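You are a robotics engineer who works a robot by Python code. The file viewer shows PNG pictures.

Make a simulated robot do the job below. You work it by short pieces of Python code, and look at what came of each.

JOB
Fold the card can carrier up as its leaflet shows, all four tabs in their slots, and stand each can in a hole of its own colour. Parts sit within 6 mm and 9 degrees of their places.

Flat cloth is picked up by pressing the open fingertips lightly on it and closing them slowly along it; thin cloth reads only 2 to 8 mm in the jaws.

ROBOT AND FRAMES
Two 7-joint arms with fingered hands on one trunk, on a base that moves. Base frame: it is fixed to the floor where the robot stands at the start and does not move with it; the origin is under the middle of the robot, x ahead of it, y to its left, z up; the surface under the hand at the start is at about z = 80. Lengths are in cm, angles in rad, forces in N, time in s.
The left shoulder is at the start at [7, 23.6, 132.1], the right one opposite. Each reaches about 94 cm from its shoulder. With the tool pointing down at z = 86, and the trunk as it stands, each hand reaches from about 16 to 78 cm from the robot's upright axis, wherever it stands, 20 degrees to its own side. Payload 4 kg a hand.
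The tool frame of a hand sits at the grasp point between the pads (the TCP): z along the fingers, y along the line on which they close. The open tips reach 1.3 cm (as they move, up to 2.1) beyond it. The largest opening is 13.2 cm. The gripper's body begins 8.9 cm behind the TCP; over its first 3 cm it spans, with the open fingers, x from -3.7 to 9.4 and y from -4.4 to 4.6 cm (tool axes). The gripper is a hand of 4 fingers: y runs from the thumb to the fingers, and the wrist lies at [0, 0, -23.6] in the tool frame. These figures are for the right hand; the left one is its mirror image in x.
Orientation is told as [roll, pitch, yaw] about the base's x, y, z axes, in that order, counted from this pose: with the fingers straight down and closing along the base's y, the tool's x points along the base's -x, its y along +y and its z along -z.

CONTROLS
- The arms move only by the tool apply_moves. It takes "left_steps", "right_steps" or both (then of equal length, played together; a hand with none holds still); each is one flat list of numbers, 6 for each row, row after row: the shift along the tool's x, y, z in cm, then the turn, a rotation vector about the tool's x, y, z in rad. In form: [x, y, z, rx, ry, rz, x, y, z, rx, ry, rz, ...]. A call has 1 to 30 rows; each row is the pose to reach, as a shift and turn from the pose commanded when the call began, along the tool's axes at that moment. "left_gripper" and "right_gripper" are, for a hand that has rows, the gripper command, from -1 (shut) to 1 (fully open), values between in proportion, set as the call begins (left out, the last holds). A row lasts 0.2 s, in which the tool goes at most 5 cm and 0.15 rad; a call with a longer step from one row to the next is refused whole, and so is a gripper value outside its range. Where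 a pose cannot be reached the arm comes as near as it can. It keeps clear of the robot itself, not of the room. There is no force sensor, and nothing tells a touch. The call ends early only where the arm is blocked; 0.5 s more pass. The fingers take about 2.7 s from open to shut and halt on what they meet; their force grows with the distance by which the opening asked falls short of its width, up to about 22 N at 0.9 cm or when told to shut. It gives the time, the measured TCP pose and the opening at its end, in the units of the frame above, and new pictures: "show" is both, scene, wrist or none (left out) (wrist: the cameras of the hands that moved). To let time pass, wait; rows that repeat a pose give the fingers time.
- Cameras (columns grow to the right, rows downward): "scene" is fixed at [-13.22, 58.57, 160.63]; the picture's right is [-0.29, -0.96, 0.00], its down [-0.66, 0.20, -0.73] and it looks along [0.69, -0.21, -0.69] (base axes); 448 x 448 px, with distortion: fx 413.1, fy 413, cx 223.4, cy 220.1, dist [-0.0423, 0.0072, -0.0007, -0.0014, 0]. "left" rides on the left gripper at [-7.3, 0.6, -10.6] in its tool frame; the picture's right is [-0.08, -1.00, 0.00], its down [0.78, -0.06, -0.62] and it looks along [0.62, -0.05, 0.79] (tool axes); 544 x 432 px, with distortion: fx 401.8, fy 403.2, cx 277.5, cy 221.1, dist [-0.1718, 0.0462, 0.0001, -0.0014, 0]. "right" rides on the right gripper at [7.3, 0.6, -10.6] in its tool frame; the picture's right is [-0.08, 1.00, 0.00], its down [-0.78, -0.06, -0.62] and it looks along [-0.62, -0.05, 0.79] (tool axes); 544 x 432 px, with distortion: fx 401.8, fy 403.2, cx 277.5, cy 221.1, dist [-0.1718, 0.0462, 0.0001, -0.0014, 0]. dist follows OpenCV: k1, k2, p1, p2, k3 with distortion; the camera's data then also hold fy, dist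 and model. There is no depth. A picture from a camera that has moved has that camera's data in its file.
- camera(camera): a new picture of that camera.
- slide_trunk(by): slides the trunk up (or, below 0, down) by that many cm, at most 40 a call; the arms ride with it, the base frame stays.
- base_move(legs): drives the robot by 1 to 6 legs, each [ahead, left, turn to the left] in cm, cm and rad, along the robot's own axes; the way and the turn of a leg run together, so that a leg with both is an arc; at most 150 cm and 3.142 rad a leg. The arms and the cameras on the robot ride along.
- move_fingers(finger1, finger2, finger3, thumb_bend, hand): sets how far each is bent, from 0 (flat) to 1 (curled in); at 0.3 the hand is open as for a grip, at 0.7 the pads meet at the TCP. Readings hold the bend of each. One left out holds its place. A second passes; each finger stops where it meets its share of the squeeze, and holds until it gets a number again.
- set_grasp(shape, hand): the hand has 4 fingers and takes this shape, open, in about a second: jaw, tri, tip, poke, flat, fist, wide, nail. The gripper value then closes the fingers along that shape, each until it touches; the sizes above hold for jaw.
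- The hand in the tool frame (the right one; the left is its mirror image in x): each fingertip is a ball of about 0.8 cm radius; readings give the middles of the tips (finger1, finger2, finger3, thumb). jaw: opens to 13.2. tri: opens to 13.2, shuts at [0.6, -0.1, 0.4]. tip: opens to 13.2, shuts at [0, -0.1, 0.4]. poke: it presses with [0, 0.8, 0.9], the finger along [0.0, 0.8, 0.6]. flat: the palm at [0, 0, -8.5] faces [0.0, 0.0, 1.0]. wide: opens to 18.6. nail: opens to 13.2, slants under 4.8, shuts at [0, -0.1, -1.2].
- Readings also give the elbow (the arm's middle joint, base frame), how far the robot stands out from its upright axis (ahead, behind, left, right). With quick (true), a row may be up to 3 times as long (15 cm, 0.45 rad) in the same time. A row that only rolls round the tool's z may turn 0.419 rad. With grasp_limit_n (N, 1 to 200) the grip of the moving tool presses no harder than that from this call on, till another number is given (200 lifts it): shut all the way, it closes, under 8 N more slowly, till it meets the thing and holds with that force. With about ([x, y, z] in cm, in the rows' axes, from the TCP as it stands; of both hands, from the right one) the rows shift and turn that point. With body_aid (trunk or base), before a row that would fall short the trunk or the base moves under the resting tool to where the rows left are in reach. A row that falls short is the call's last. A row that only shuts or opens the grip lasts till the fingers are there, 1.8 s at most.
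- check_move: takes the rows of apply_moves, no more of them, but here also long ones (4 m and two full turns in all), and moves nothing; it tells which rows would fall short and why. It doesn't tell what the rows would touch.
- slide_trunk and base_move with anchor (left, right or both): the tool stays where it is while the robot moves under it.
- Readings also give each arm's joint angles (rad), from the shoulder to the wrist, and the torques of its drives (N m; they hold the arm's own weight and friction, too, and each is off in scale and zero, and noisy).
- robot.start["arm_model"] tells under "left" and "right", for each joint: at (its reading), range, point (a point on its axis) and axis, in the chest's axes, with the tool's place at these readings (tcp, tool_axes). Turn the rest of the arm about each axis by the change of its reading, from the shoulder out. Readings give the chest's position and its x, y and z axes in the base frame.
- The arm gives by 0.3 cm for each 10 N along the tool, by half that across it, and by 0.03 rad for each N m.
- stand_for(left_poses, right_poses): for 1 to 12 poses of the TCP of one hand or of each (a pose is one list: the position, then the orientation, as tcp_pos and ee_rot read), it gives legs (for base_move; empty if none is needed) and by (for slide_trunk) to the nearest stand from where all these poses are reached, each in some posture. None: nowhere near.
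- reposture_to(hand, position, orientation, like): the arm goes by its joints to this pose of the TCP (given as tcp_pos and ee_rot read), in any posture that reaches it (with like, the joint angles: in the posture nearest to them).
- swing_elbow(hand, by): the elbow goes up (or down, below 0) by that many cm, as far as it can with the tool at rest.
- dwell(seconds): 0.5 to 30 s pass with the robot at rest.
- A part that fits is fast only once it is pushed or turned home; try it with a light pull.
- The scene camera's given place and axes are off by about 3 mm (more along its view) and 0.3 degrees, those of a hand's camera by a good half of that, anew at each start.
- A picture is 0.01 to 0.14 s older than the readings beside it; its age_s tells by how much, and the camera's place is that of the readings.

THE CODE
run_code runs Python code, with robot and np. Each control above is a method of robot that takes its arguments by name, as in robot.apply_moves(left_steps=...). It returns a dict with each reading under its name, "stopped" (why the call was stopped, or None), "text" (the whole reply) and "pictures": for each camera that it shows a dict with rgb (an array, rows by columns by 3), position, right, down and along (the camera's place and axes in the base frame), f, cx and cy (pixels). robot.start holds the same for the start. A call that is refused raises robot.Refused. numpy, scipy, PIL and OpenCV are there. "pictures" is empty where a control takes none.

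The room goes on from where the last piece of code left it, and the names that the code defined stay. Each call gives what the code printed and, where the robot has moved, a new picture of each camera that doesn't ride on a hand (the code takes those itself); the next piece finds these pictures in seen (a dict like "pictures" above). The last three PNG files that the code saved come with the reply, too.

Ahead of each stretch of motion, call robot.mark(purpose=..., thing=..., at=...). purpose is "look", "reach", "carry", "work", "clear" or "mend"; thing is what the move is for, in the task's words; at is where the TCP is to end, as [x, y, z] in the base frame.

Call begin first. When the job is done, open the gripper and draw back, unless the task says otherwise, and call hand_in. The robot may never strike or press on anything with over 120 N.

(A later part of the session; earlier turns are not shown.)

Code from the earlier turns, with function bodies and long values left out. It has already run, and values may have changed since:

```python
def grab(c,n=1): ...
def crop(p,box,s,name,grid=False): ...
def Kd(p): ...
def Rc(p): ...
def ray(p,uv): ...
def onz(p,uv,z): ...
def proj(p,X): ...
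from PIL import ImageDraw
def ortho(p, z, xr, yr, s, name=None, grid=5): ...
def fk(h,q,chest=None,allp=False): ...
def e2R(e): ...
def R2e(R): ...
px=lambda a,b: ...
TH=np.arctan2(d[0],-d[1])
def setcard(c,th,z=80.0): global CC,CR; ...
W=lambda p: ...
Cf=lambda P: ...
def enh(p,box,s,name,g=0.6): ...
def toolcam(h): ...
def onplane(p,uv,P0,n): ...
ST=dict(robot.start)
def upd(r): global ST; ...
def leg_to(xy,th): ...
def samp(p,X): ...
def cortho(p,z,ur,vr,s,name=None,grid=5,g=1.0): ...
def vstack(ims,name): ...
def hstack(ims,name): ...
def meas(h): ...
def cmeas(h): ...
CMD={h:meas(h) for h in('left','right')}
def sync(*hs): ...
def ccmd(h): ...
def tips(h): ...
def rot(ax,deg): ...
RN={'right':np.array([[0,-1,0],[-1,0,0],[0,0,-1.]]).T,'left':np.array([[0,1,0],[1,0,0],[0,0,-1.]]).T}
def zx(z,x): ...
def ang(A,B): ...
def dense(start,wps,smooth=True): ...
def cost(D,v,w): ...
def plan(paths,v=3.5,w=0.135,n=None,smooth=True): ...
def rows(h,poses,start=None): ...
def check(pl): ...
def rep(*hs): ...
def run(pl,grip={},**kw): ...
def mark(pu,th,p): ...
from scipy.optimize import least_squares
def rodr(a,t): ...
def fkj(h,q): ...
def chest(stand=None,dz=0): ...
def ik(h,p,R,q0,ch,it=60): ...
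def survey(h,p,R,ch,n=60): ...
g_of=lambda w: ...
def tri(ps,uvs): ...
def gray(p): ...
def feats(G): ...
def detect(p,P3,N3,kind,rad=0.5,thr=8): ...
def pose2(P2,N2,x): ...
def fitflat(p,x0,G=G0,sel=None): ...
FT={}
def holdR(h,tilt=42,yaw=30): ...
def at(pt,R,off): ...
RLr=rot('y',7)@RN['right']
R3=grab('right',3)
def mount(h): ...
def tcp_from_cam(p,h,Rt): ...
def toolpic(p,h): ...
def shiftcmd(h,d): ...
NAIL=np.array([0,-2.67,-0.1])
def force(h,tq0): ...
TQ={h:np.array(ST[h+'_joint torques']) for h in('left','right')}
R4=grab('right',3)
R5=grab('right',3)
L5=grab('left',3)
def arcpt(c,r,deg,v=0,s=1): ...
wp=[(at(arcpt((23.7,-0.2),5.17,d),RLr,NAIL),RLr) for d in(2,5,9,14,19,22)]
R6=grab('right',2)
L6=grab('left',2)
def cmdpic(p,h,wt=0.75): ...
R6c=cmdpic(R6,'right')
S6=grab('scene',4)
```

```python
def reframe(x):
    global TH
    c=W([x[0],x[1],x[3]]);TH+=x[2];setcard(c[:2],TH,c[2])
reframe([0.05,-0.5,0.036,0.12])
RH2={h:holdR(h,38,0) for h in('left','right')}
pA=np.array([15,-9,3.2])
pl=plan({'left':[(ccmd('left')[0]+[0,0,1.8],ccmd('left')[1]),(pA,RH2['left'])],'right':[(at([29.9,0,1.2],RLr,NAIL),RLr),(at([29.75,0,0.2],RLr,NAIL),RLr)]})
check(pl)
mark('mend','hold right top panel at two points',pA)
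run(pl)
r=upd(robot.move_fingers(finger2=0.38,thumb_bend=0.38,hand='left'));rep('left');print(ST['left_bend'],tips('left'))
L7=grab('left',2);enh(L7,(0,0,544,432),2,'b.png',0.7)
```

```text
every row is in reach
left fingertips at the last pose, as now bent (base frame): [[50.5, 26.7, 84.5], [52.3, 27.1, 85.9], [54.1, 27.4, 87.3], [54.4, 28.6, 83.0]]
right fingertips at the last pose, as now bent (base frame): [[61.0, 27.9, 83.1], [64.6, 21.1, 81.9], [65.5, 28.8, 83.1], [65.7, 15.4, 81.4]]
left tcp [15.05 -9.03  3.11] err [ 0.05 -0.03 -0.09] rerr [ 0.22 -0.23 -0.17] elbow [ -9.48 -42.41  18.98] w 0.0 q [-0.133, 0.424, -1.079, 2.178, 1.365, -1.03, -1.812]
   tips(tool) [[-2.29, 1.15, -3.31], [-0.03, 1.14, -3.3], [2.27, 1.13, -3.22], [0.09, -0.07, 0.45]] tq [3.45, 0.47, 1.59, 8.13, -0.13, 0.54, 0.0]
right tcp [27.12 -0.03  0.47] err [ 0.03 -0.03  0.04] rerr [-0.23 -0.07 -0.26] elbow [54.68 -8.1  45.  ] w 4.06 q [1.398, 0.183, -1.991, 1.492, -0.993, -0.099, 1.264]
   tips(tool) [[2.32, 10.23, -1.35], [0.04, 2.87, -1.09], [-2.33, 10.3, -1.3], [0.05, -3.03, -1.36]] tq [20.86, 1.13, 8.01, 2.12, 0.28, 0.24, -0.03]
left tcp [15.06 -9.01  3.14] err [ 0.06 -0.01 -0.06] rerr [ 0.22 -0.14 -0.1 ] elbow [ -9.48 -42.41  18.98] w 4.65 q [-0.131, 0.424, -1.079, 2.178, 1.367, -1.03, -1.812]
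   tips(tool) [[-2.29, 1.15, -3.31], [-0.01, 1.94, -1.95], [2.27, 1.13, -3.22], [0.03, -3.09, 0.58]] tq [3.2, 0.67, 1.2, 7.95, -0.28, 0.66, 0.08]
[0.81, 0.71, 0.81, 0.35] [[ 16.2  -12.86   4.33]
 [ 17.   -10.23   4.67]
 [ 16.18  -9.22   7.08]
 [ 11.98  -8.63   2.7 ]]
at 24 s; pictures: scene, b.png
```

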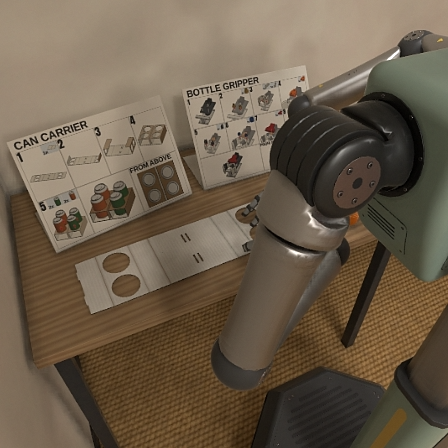

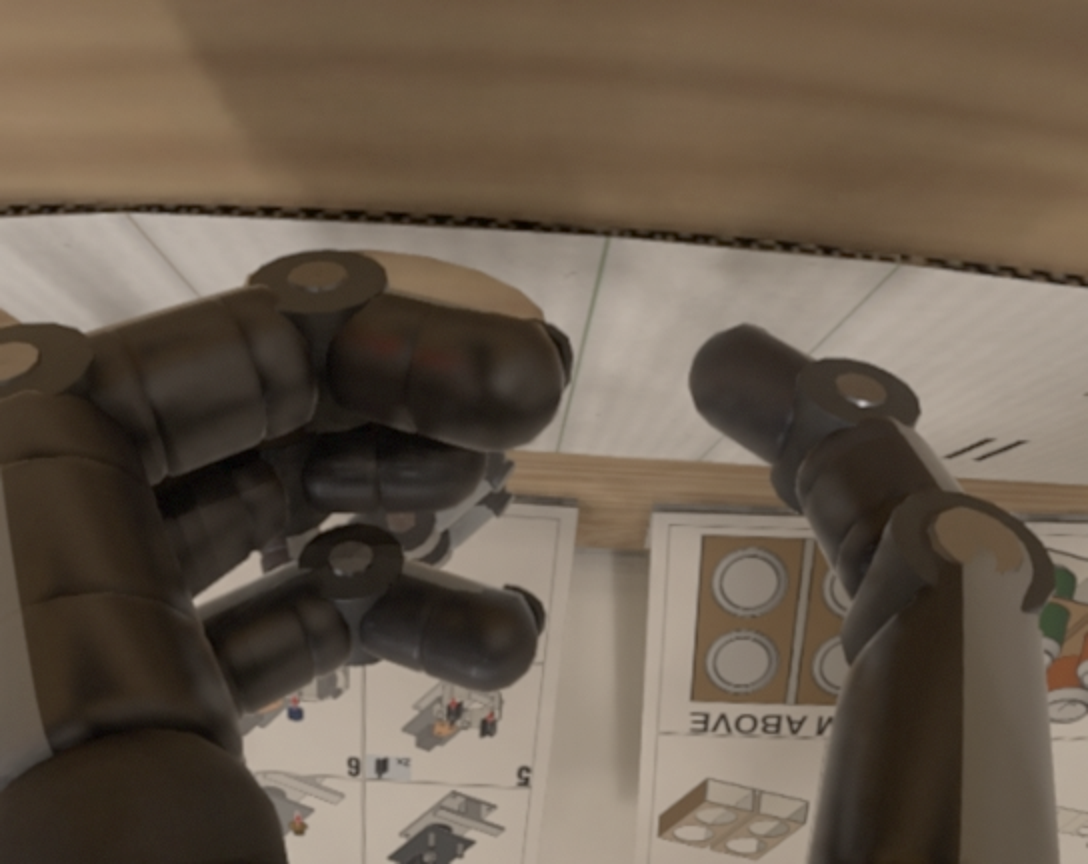

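```python
L7=grab('left',2);enh(L7,(0,0,544,432),2,'b.png',0.7)
r=robot.check_move(left_steps=[0,0,0,0,0,0]);print(r['text']);print(r.keys())
```

```text
every row is in reach
left fingertips at the last pose, as now bent (base frame): [[50.5, 26.7, 84.5], [53.3, 26.4, 84.8], [54.1, 27.4, 87.3], [53.9, 31.6, 82.8]]
dict_keys(['stopped', 'text', 'every row is in reach', 'left fingertips at the last pose, as now bent (base frame)', 'pictures'])
at 24 s; pictures: scene, b.png
```

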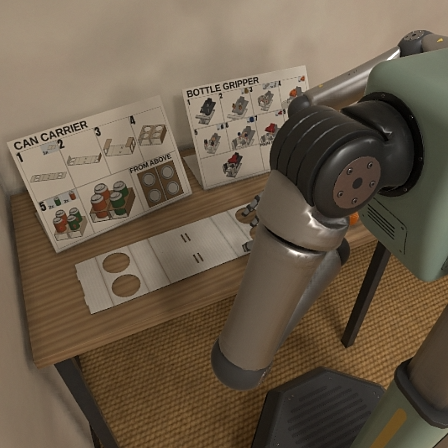

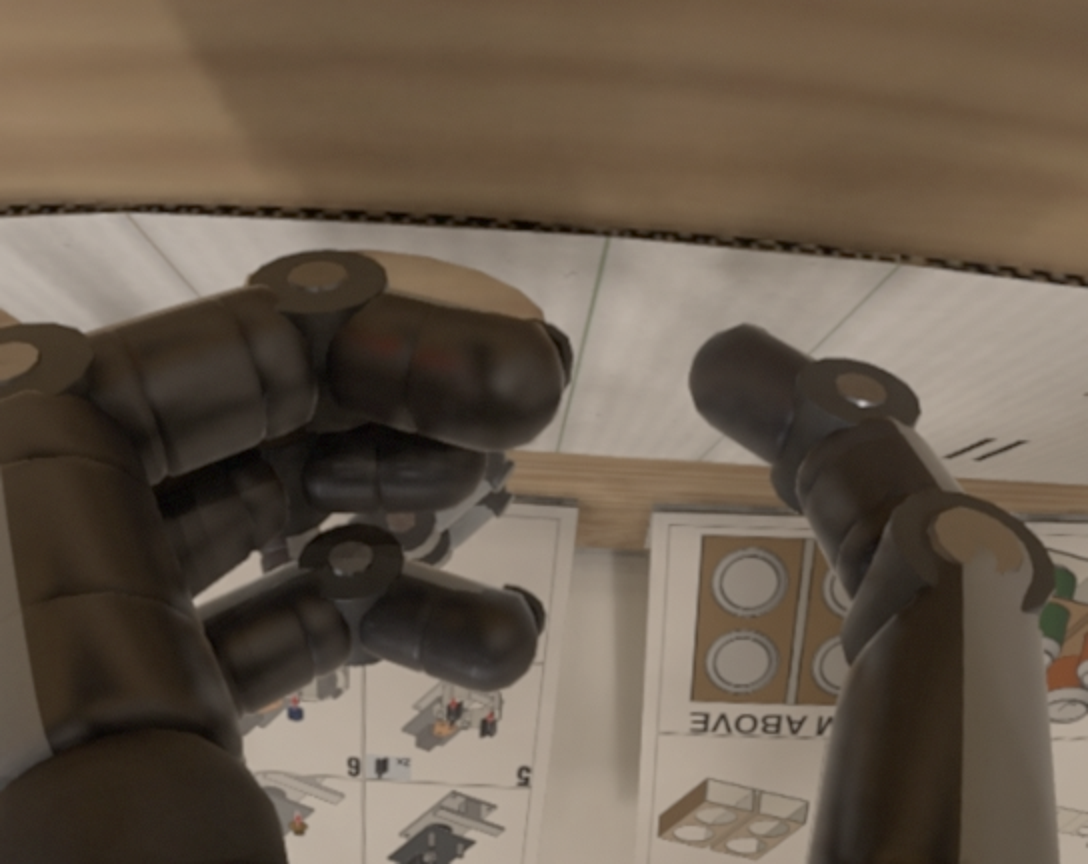

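```python
r=upd(robot.move_fingers(finger2=0.38,hand='left'));rep('left');print(ST['left_bend'],ST['left_shape'],ST['time_s'],tips('left'))
L7=grab('left',2);enh(L7,(0,0,544,432),2,'b.png',0.7)
```

```text
left tcp [15.05 -9.01  3.13] err [ 0.05 -0.01 -0.07] rerr [ 0.22 -0.14 -0.1 ] elbow [ -9.48 -42.41  18.98] w 6.41 q [-0.131, 0.424, -1.079, 2.178, 1.365, -1.03, -1.812]
   tips(tool) [[-2.29, 1.15, -3.31], [0.1, 3.08, -0.58], [2.27, 1.13, -3.22], [0.03, -5.63, 0.35]] tq [3.13, 0.33, 1.36, 7.91, -0.23, 0.67, 0.04]
[0.81, 0.59, 0.81, 0.35] fingers 25.7 [[ 16.19 -12.86   4.32]
 [ 18.13  -9.3    3.65]
 [ 16.17  -9.22   7.07]
 [  9.42  -8.76   2.86]]
at 26 s; pictures: scene, b.png
```

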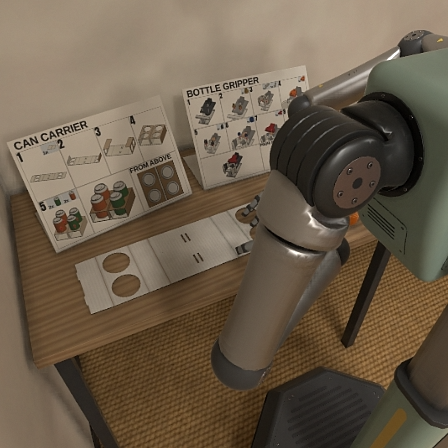

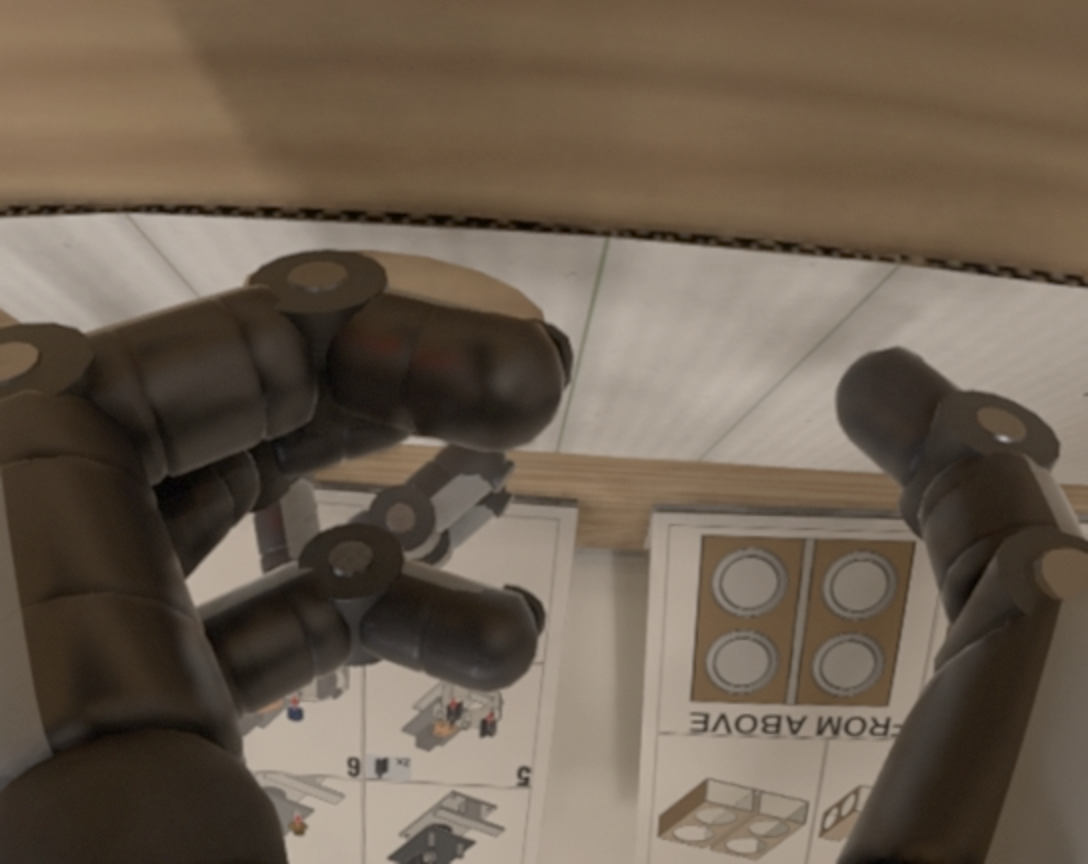

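```python
mark('mend','hold right top panel at two points',[14.8,-8.1,2.2])
run(plan({'left':[([14.8,-8.1,2.2],RH2['left'])]},n=8));print(ST['left_bend'],tips('left'))
L7=grab('left',2);enh(L7,(0,0,544,432),2,'b.png',0.7)
```

```text
left tcp [14.79 -8.1   2.19] err [-0.01  0.   -0.01] rerr [-0.13 -0.05  0.09] elbow [ -7.98 -44.95  19.2 ] w 7.17 q [-0.218, 0.375, -0.941, 2.152, 1.203, -1.005, -1.777]
   tips(tool) [[-2.29, 1.15, -3.31], [0.06, 5.65, 0.49], [2.27, 1.13, -3.22], [-0.03, -6.53, 0.36]] tq [2.5, 0.6, 0.89, 8.54, -0.18, 0.66, 0.04]
[0.81, 0.4, 0.81, 0.4] [[ 15.94 -11.93   3.4 ]
 [ 20.44  -7.74   1.84]
 [ 15.92  -8.28   6.13]
 [  8.26  -7.91   1.88]]
at 28 s; pictures: scene, b.png
```

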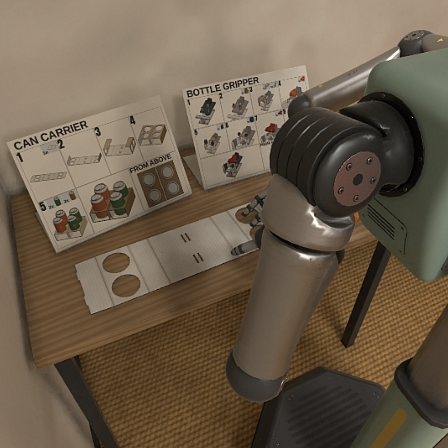

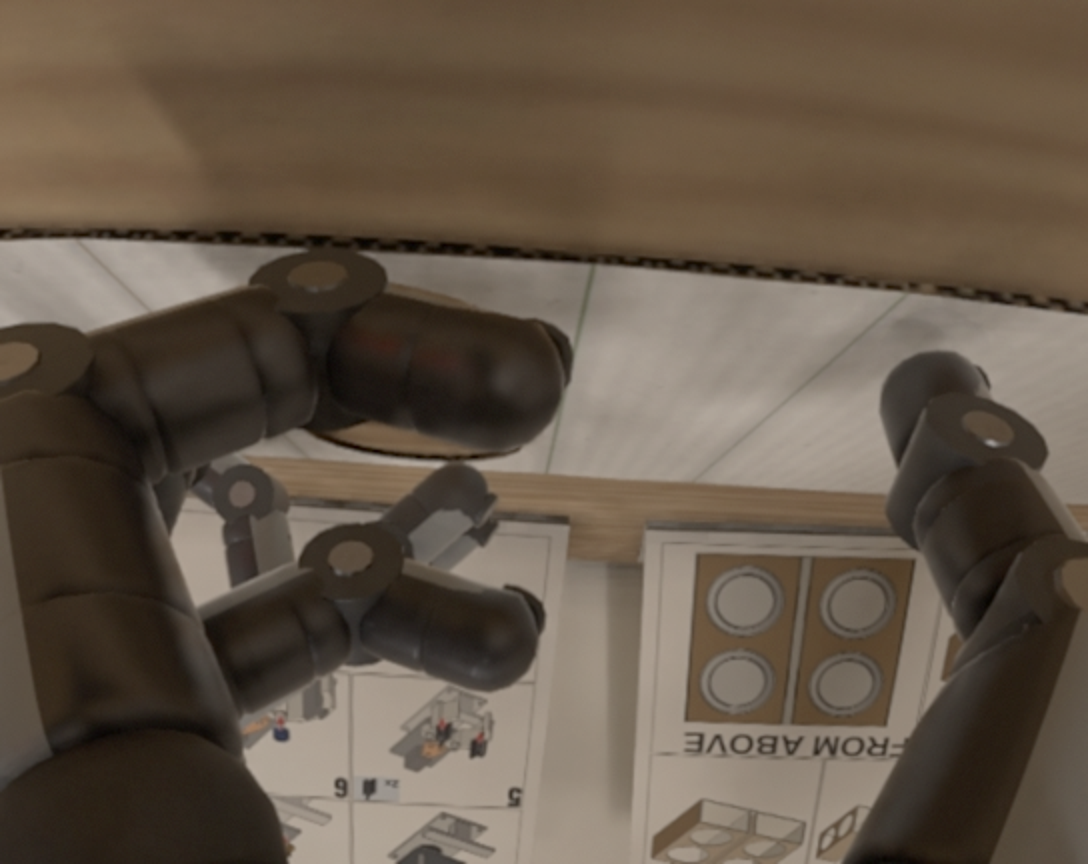

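```python
print(fitflat(cmdpic(L7,'left'),[0,0,0,0])[:3])
TQ={h:np.array(ST[h+'_joint torques']) for h in('left','right')}
mark('work','fold right end flap',at([28.7,0,-0.36],RLr,NAIL))
run(plan({'left':[([14.9,-8.1,0.8],RH2['left'])],'right':[(at([29.5,0,-0.36],RLr,NAIL),RLr)]},n=3))
for h in TQ: print(h,'F',force(h,TQ[h]))
print(tips('left'))
R8=grab('right',2)
run(plan({'right':[(at([28.6,0,-0.36],RLr,NAIL),RLr)]},n=4))
for h in TQ: print(h,'F',force(h,TQ[h]))
R9=grab('right',2);L9=grab('left',2)
hstack([enh(R8,(100,100,300,380),3,'a.png',0.8),enh(R9,(100,100,300,380),3,'a.png',0.8)],'a.png');enh(L9,(0,0,544,432),2,'b.png',0.7)
```

```text
(array([-0.64,  0.28, -0.  , -0.14]), np.int64(36), np.float64(0.022579711007855146))
left tcp [15.2  -8.01  1.47] err [0.3  0.09 0.67] rerr [ 0.51 -0.9  -0.13] elbow [ -8.62 -45.33  19.31] w 7.68 q [-0.227, 0.394, -0.932, 2.131, 1.112, -0.99, -1.676]
   tips(tool) [[-2.29, 1.15, -3.31], [-0.02, 6.02, 0.59], [2.27, 1.13, -3.22], [0.0, -6.99, 0.45]] tq [-1.65, 1.87, -0.28, 2.79, -0.22, -1.37, -0.12]
right tcp [26.74  0.05 -0.03] err [-0.1   0.05  0.1 ] rerr [-0.23 -0.07 -0.26] elbow [54.34 -8.24 44.11] w 4.06 q [1.384, 0.171, -1.995, 1.47, -0.986, -0.099, 1.255]
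   tips(tool) [[2.32, 10.23, -1.35], [0.04, 2.87, -1.09], [-2.33, 10.3, -1.3], [0.05, -3.03, -1.36]] tq [20.74, 0.46, 8.69, 1.74, 0.25, 0.35, -0.14]
left F [-0.79 -1.74 15.31]
right F [ 0.84  0.4  -1.18]
[[ 16.32 -11.87   2.65]
 [ 21.23  -7.67   1.09]
 [ 16.27  -8.24   5.42]
 [  8.22  -7.72   1.01]]
right tcp [26.13 -0.02 -0.1 ] err [ 0.2  -0.02  0.03] rerr [-0.17 -0.18 -0.26] elbow [53.34 -8.39 43.97] w 4.08 q [1.381, 0.15, -1.991, 1.449, -0.991, -0.098, 1.258]
   tips(tool) [[2.32, 10.23, -1.35], [0.04, 2.87, -1.09], [-2.33, 10.3, -1.3], [0.03, -3.28, -1.35]] tq [19.23, -1.34, 8.3, 1.58, 1.17, 0.64, -0.07]
left F [-3.14 -5.02 19.86]
right F [ 4.49 -0.61  4.26]
at 31 s; pictures: scene, a.png, b.png
```

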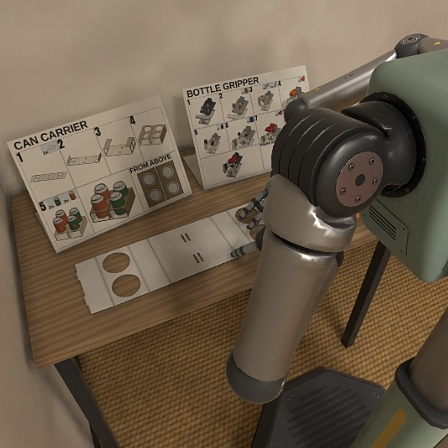

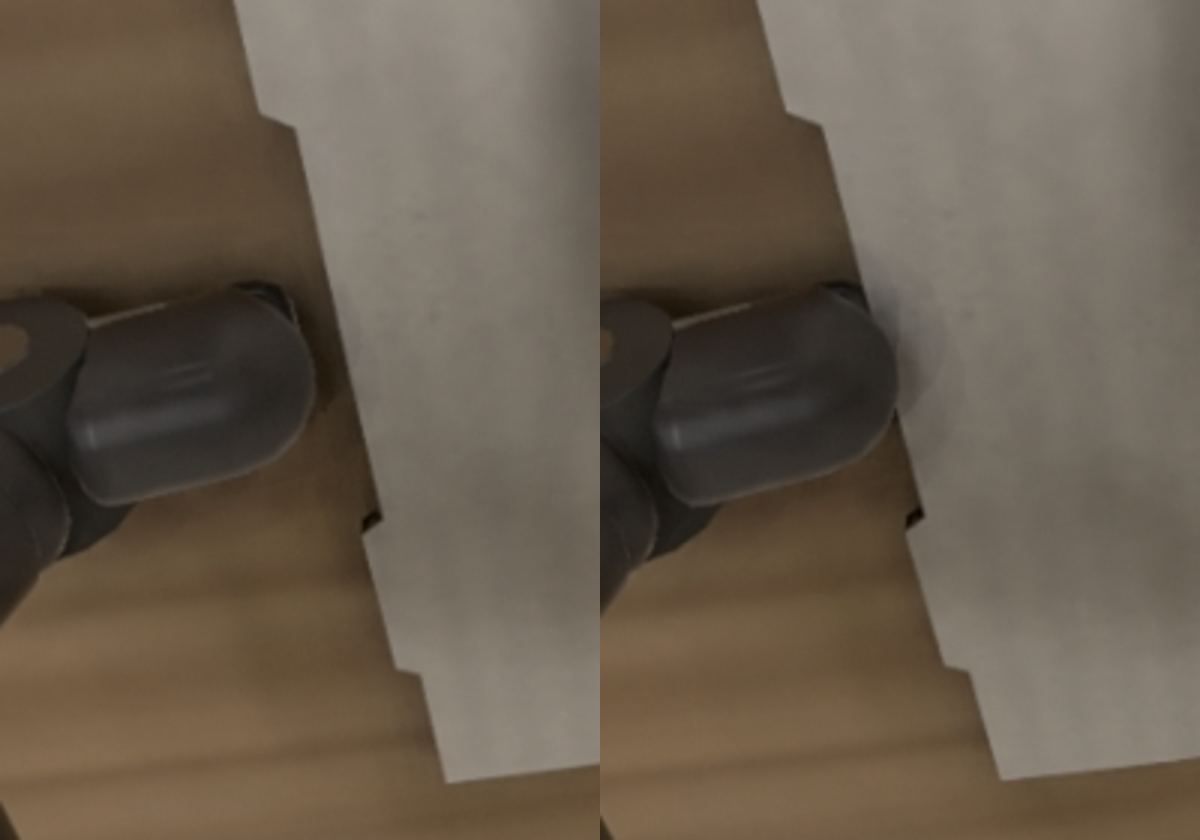

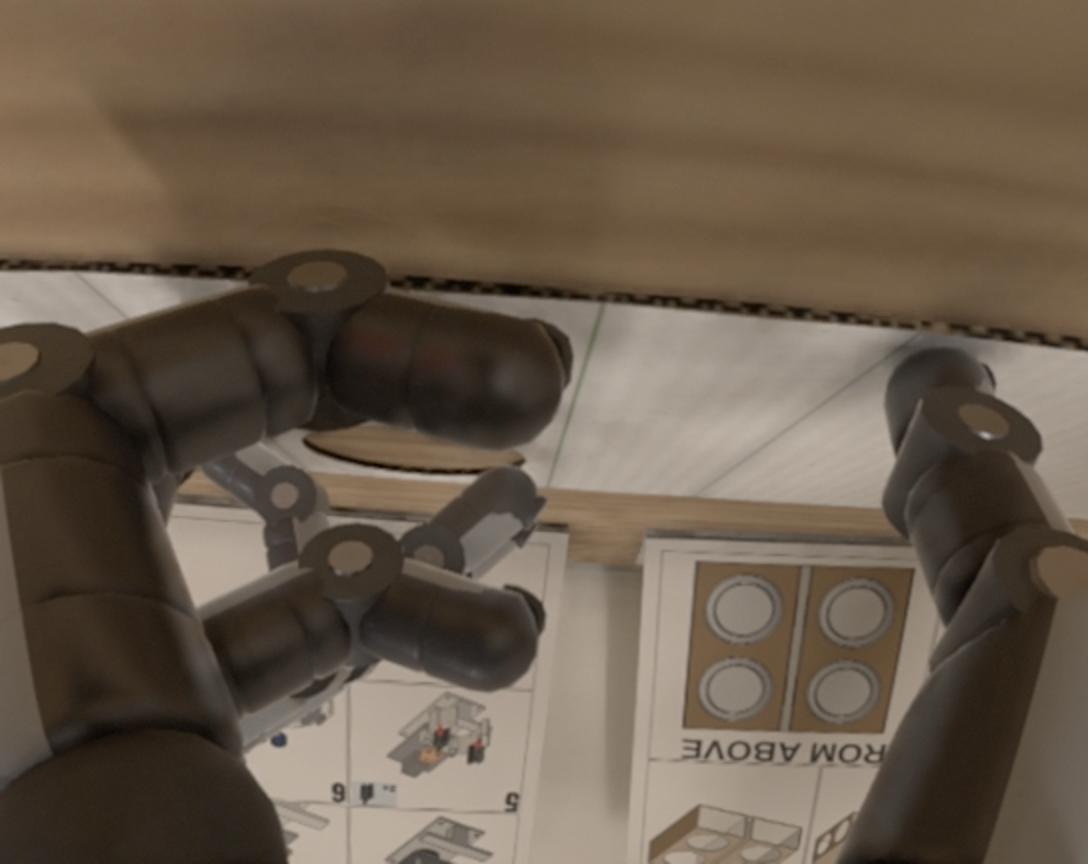

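```python
run(plan({'right':[(at([28.1,0,-0.48],RLr,NAIL),RLr)]},n=3))
for h in TQ: print(h,'F',force(h,TQ[h]))
R10=grab('right',2)
run(plan({'right':[(at([28.1,0,0.35],RLr,NAIL),RLr)]},n=4))
for h in TQ: print(h,'F',force(h,TQ[h]))
R11=grab('right',2);L11=grab('left',2)
hstack([enh(R10,(100,0,400,380),2.3,'a.png',0.8),enh(R11,(100,0,400,380),2.3,'a.png',0.8)],'a.png');enh(L11,(0,0,544,432),2,'b.png',0.7)
```

```text
right tcp [25.97 -0.05  0.01] err [ 0.54 -0.05  0.26] rerr [-0.12 -0.81 -0.31] elbow [52.93 -8.14 44.13] w 4.53 q [1.381, 0.136, -1.99, 1.433, -1.004, -0.094, 1.262]
   tips(tool) [[2.32, 10.23, -1.35], [0.04, 2.87, -1.09], [-2.33, 10.3, -1.3], [0.09, -3.33, -1.21]] tq [18.32, -3.68, 9.77, 2.48, 3.16, 0.69, -0.03]
left F [-3.57 -7.47 22.18]
right F [10.07 -1.38  7.21]
right tcp [25.85  0.12  0.4 ] err [ 0.42  0.12 -0.18] rerr [ 0.11 -0.41 -0.09] elbow [53.23 -8.   44.52] w 4.57 q [1.401, 0.141, -2.002, 1.461, -0.993, -0.089, 1.278]
   tips(tool) [[2.32, 10.23, -1.35], [0.04, 2.87, -1.09], [-2.33, 10.3, -1.3], [-0.06, -3.21, -1.13]] tq [19.27, -3.79, 12.21, 4.6, 3.21, 1.67, 0.06]
left F [-2.22 -4.6  19.52]
right F [ 9.33  3.04 -1.55]
at 33 s; pictures: scene, a.png, b.png
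```

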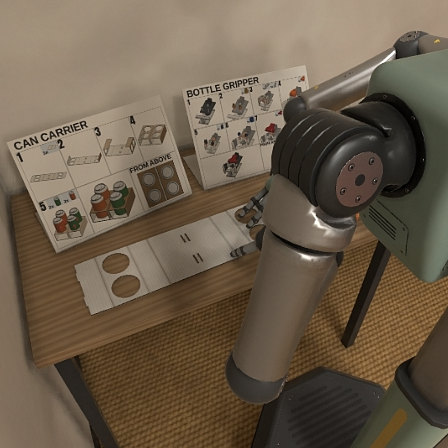

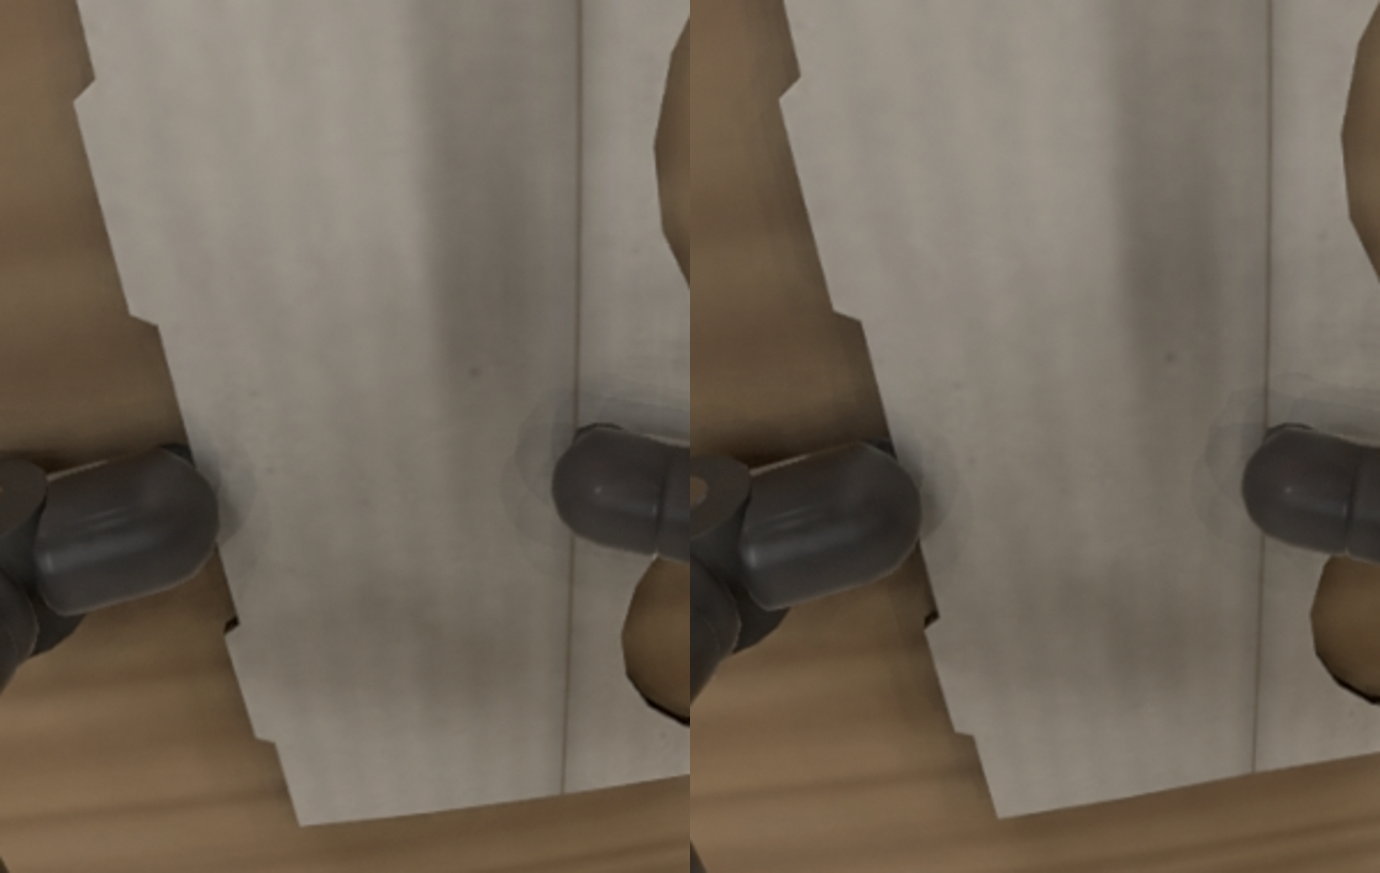

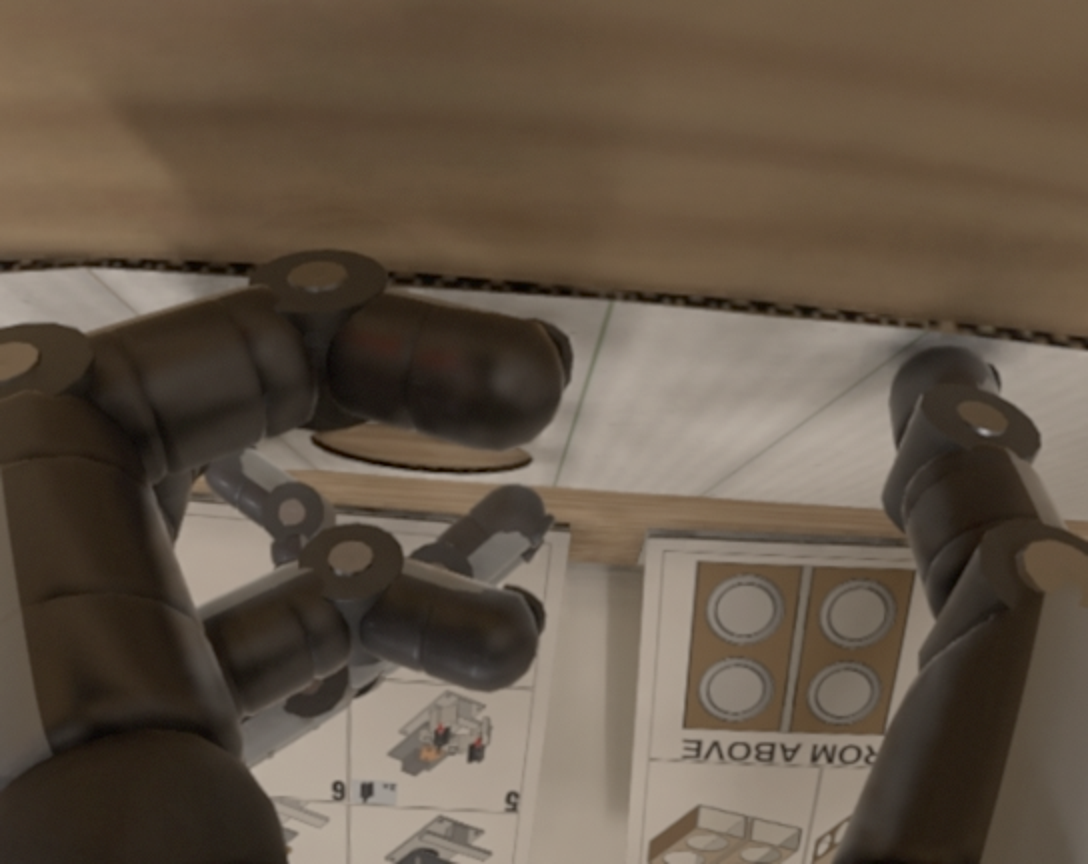

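```python
wp=[(at(arcpt((23.55,-0.15),r_,d),RLr,NAIL),RLr) for d,r_ in((10,4.6),(16,4.65),(23,4.7),(30,4.75),(37,4.8),(43,4.8),(47,4.8))]
mark('work','fold right end flap',wp[-1][0])
run({'right':wp})
for h in TQ: print(h,'F',force(h,TQ[h]))
R12=grab('right',2);L12=grab('left',2)
enh(R12,(0,0,544,432),2,'a.png',0.8);enh(L12,(0,0,544,432),2,'b.png',0.7)
```

```text
right tcp [24.22 -0.02  3.46] err [ 0.06 -0.02 -0.13] rerr [-0.   -0.01 -0.2 ] elbow [52.68 -7.7  46.23] w 3.93 q [1.44, 0.129, -1.957, 1.496, -1.044, -0.073, 1.325]
   tips(tool) [[2.32, 10.23, -1.35], [0.04, 2.87, -1.09], [-2.33, 10.3, -1.3], [-0.03, -3.0, -1.31]] tq [20.1, 1.39, 8.1, 1.37, 0.38, 0.22, -0.09]
left F [-2.89 -5.33 21.25]
right F [ 0.34 -0.36  0.98]
at 36 s; pictures: scene, a.png, b.png
```

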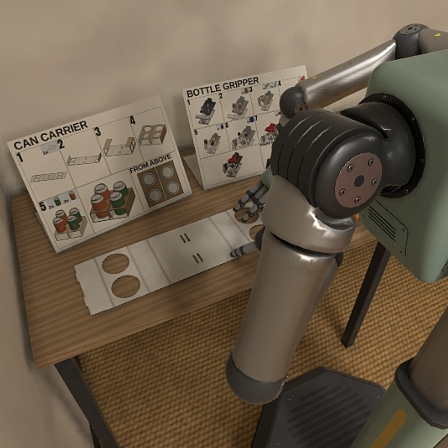

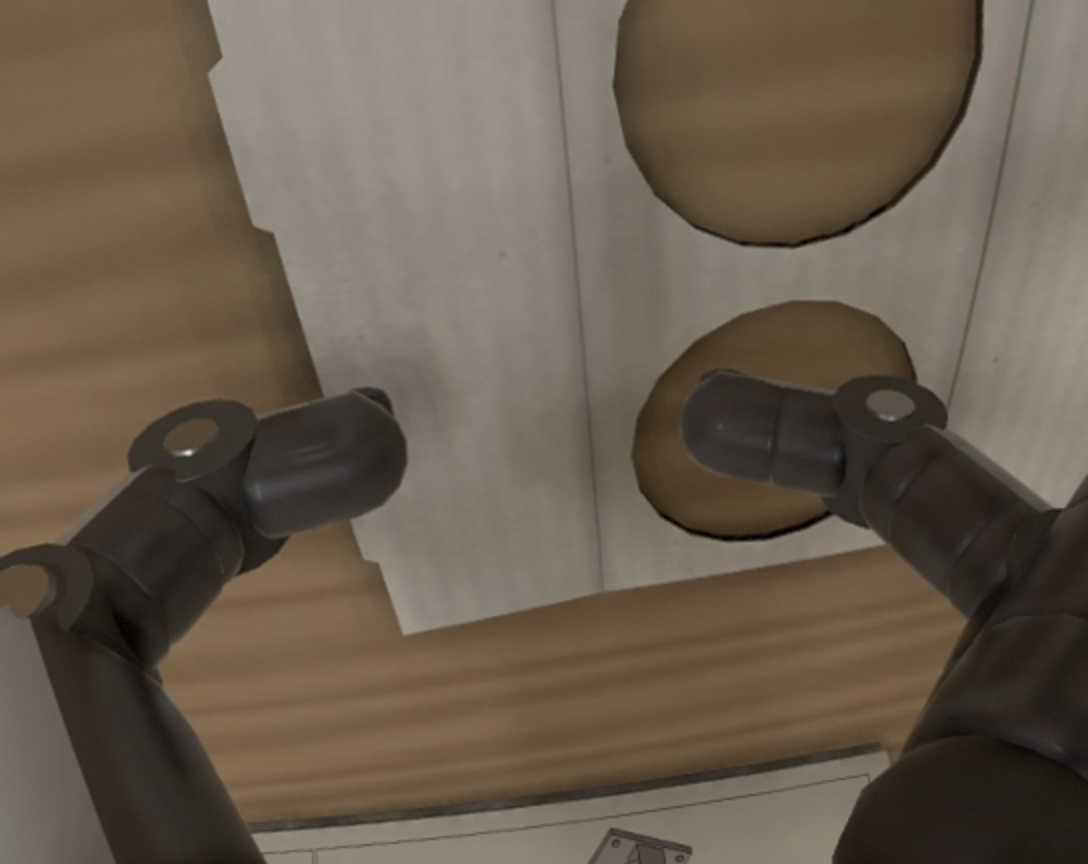

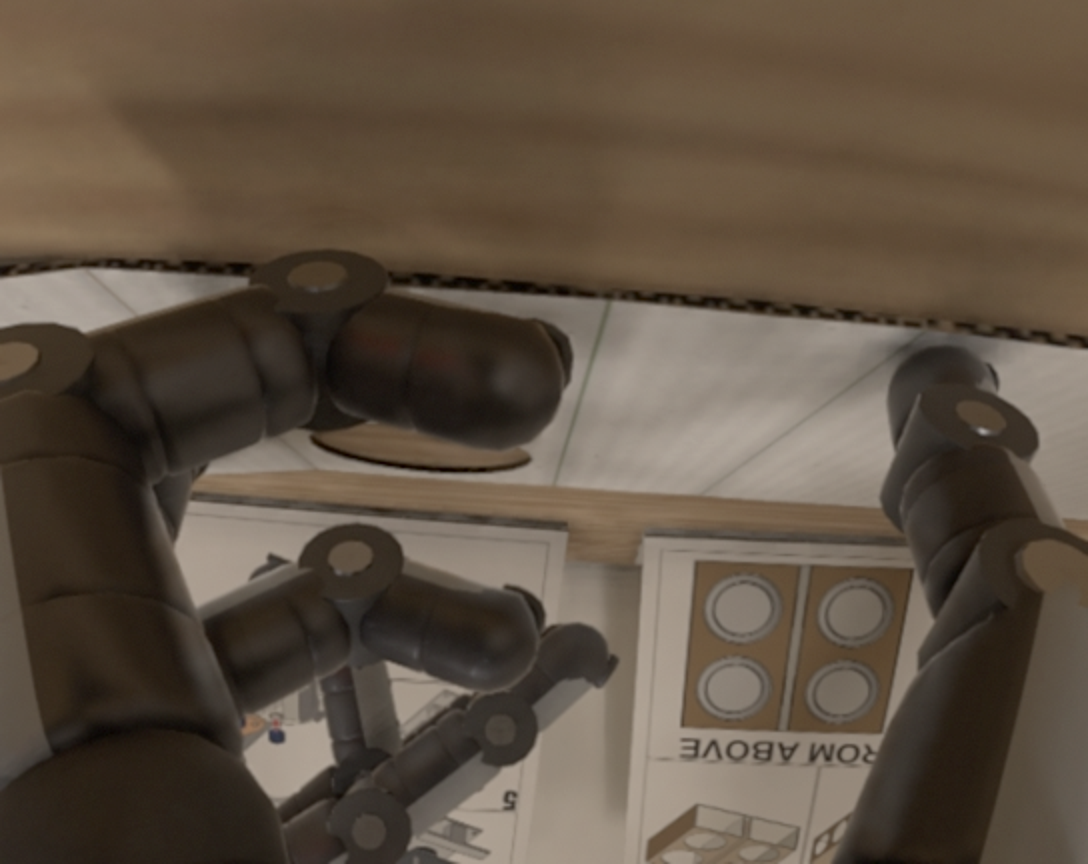

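```python
LEN=[5.55,8.8,5.33]
def frames(s,a):  # returns origin(u,z) and direction angle of wall, top, flap
    o=np.array([9.4,0.]);t=0;F=[]
    for L,ai in zip(LEN,a):
        t+=np.radians(ai);F.append((o.copy(),t));o=o+L*np.array([np.cos(t),np.sin(t)])
    return F
def ppt(s,a,k,l,v,off=0):  # point on panel k (0 wall,1 top,2 flap); off>0 outward of the inner face
    o,t=frames(s,a)[k];q=o+l*np.array([np.cos(t),np.sin(t)])+off*np.array([np.sin(t),-np.cos(t)]);return np.array([s*q[0],v,q[1]])
FLAP=[(0,8.6),(5.33,8.33),(5.33,5.6),(5.63,5.45),(5.63,2.75),(5.33,2.6)];FLAP=FLAP+[(l,-v) for l,v in FLAP[::-1]]
def outline(aR,aL,off=0):
    O=[np.array([[-9.4,-8.6,-off],[9.4,-8.6,-off],[9.4,8.6,-off],[-9.4,8.6,-off],[-9.4,-8.6,-off]])]
    for s,a in((1,aR),(-1,aL)):
        for t in(-1,1):
            O.append(np.array([[s*.65+du,t*4.1+dv,0] for du,dv in((-.2,-1.55),(.2,-1.55),(.2,1.55),(-.2,1.55),(-.2,-1.55))]))
            if a is not None:O.append(np.array([ppt(s,a,1,4.4+3.45*np.cos(x),t*4.1+3.45*np.sin(x),off) for x in np.linspace(0,2*np.pi,25)]))
        if a is None: continue
        for k in(0,1):O.append(np.array([ppt(s,a,k,l,v,off) for l,v in((0,-8.6),(LEN[k],-8.6),(LEN[k],8.6),(0,8.6),(0,-8.6))]))
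        O.append(np.array([ppt(s,a,2,l,v,off) for l,v in FLAP]))
    return O
def mv(P,x):
    c,s=np.cos(x[2]),np.sin(x[2]);return np.array(P)@np.array([[c,-s,0],[s,c,0],[0,0,1]]).T+[x[0],x[1],x[3]]
def overlay(p,aR,aL,name,x=(0,0,0,0),s=2,box=None,off=0,g=0.75):
    box=box or(0,0,p['rgb'].shape[1],p['rgb'].shape[0]);I=enh(p,box,s,name,g);d=ImageDraw.Draw(I)
    for o in outline(aR,aL,off):
        o=mv(o,x);o=np.concatenate([np.linspace(o[i],o[i+1],12) for i in range(len(o)-1)]);X=W(o)
        c=(X-p['position'])@Rc(p).T;ok=(c[:,2]>1)&(np.hypot(c[:,0],c[:,1])<1.2*c[:,2]);uv=(proj(p,X)+0.5-box[:2])*s
        for i in range(len(o)-1):
            if ok[i] and ok[i+1]:d.line([*uv[i],*uv[i+1]],fill=(0,255,255))
    I.save(name);return I
R12c=cmdpic(R12,'right');x12=fitflat(R12c,[0,0,0,0],sel=lambda P:P[:,0]<24)[0];print(x12)
obs=[((405,634),(5.33,8.33)),((272,233),(5.33,-2.6)),((222,56),(5.33,-5.6)),((380,562),(5.33,5.6))]
f=lambda a:np.concatenate([proj(R12c,W(mv(ppt(1,[0,0,a[0]],2,*m),x12)))[0]-(np.array(uv)/2-.25) for uv,m in obs])
o=least_squares(f,[10.]);print(o.x,o.fun)
overlay(R12c,[0,0,o.x[0]],[0,0,0],'a.png',x12);
```

```text
[-0.43 -0.05  0.01  0.12]
[6.84] [-1.69  0.61 -0.73 -0.63 -1.22 -0.02 -1.88 -0.15]
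at 36 s; pictures: a.png
```

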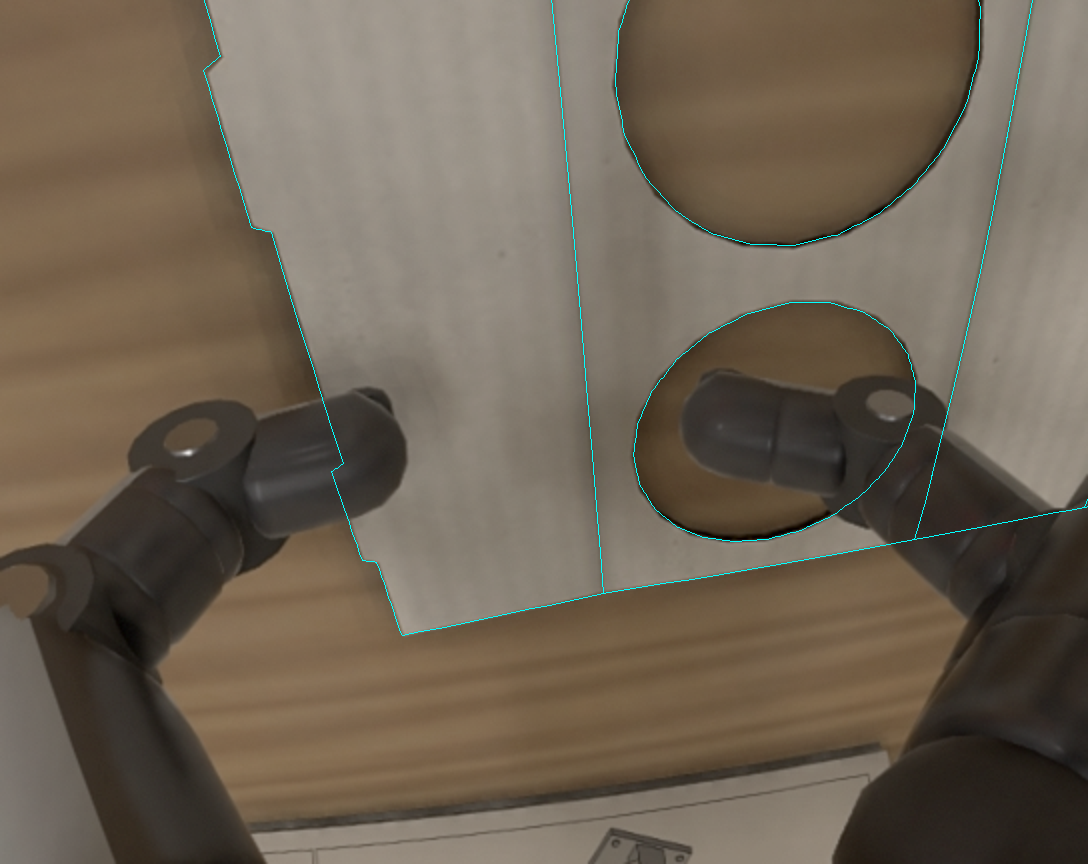

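```python
reframe([-0.35,-0.05,0.01,0])
RLr=rot('y',7)@RN['right'];BALL=np.array([0,-3.07,-1.24])
def bp(u,z,R=None,v=0): R=RLr if R is None else R;return (at([u,v,z],R,BALL),R)
mark('work','fold right end flap',bp(23.3,4.45)[0])
run(plan({'right':[bp(29.8,3.6),bp(30.5,2.0),bp(30.3,0.75)]},v=1.5))
C_=23.75
wp=[bp(29.9,0.72),bp(29.65,0.75)]+[bp(C_+5.05*np.cos(np.radians(d))+0.87,5.05*np.sin(np.radians(d))+0.11) for d in(11,17,24,32,40,48)]+[bp(C_+a,b) for a,b in((3.4,4.05),(2.5,4.2),(1.6,4.35),(0.8,4.42),(0.1,4.45),(-0.45,4.45))]
run({'right':wp})
for h in TQ: print(h,'F',force(h,TQ[h]))
R13=cmdpic(grab('right',2),'right');L13=grab('left',2)
overlay(R13,[0,0,110],[0,0,0],'a.png');enh(L13,(0,0,544,432),2,'b.png',0.7)
```

```text
right tcp [27.16 -0.01 -0.03] err [ 0.06 -0.01  0.08] rerr [-0.   -0.24 -0.14] elbow [54.19 -8.38 44.61] w 3.96 q [1.398, 0.166, -2.012, 1.468, -0.972, -0.087, 1.251]
   tips(tool) [[2.32, 10.23, -1.35], [0.04, 2.87, -1.09], [-2.33, 10.3, -1.3], [0.03, -3.03, -1.29]] tq [20.32, 0.51, 7.57, 1.57, 0.35, 0.28, 0.04]
right tcp [20.38  0.06  3.83] err [0.28 0.06 0.24] rerr [ 0.23 -0.47 -0.26] elbow [48.69 -8.05 46.36] w 4.07 q [1.442, 0.005, -1.951, 1.388, -1.061, -0.038, 1.346]
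   tips(tool) [[2.32, 10.23, -1.35], [0.04, 2.87, -1.09], [-2.33, 10.3, -1.3], [-0.04, -2.76, -1.38]] tq [17.4, -3.8, 9.32, 2.62, 2.31, 1.29, 0.07]
left F [-3.81 -7.83 20.11]
right F [8.91 1.1  6.33]
at 40 s; pictures: scene, a.png, b.png
```

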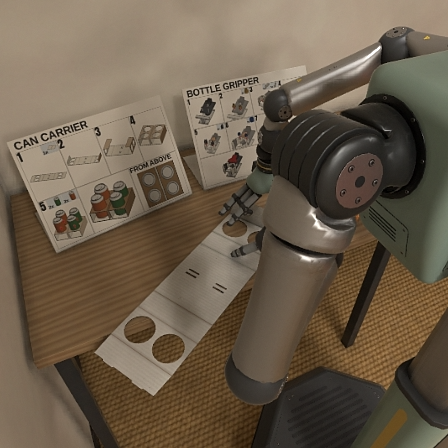

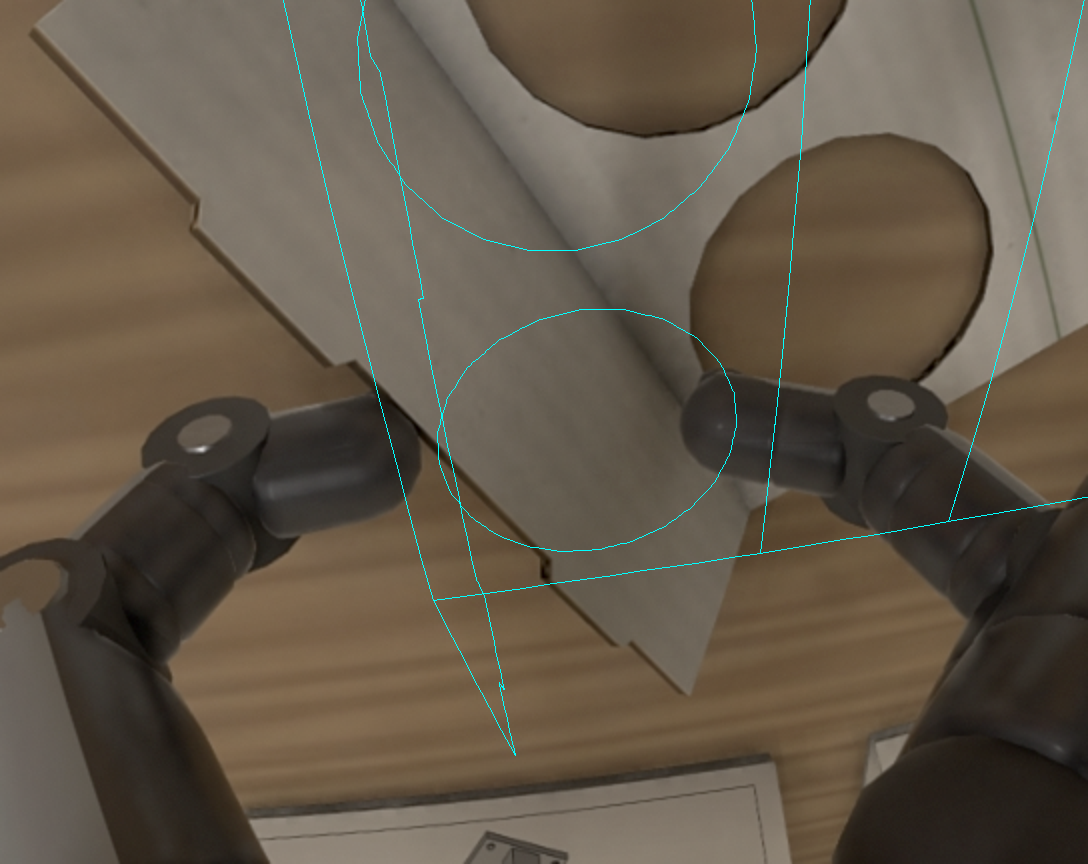

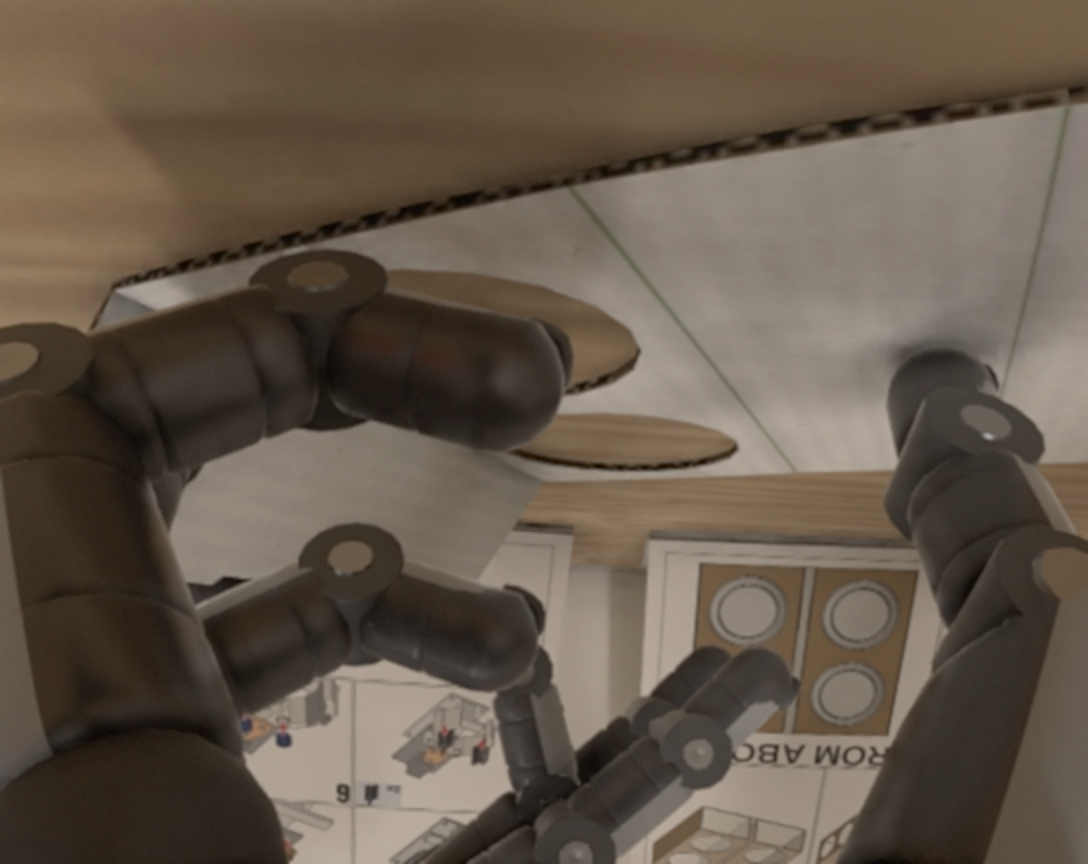

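```python
S13=grab('scene',4)
h=Cf(onz(S13,[(139.5,329.5),(169,347.5),(191,272),(219.5,288)],CC[2]));print(h)
th=np.arctan2(*(h[2:].mean(0)-h[:2].mean(0))[[1,0]]);c=h[2:].mean(0)
x13=fitflat(S13,[c[0],c[1],th,0],sel=lambda P:P[:,0]<16)[0];print(x13,np.degrees(x13[2]))
overlay(S13,[0,0,55],[0,0,0],'a.png',x13,s=4,box=(60,170,320,420));
x13r=fitflat(R13,x13,sel=lambda P:(P[:,0]<23.5)&(P[:,0]>0))[0];print(x13r)
obs=[((690,694),(5.33,8.33)),((353,362),(5.33,-2.6+5.2)),((200,200),(5.33,-2.6))]
obs=[((690,694),(5.33,8.33)),((632,643),(5.33,5.6)),((549,560),(5.33,2.6)),((355,362),(5.33,-2.6)),((199,200),(5.33,-5.6)),((38,29),(5.33,-8.33))]
f=lambda a:np.concatenate([proj(R13,W(mv(ppt(1,[0,0,a[0]],2,*m),x13r)))[0]-(np.array(uv)/2-.25) for uv,m in obs])
o=least_squares(f,[50.]);print(o.x,o.fun)
overlay(R13,[0,0,o.x[0]],[0,0,0],'b.png',x13r);
```

```text
[[-20.47 -16.76   0.  ]
 [-16.37 -23.9    0.  ]
 [ -3.47  -7.16   0.  ]
 [  0.53 -14.91   0.  ]]
[ -1.44 -11.19   0.49   0.04] 27.9040451637417
[ -1.5  -11.74   0.5   -0.13]
[58.58] [ 2.18  3.79  1.8   0.79  2.63  2.48  0.05  2.3  -0.41  3.4  -5.29  0.53]
at 40 s; pictures: a.png, b.png
```

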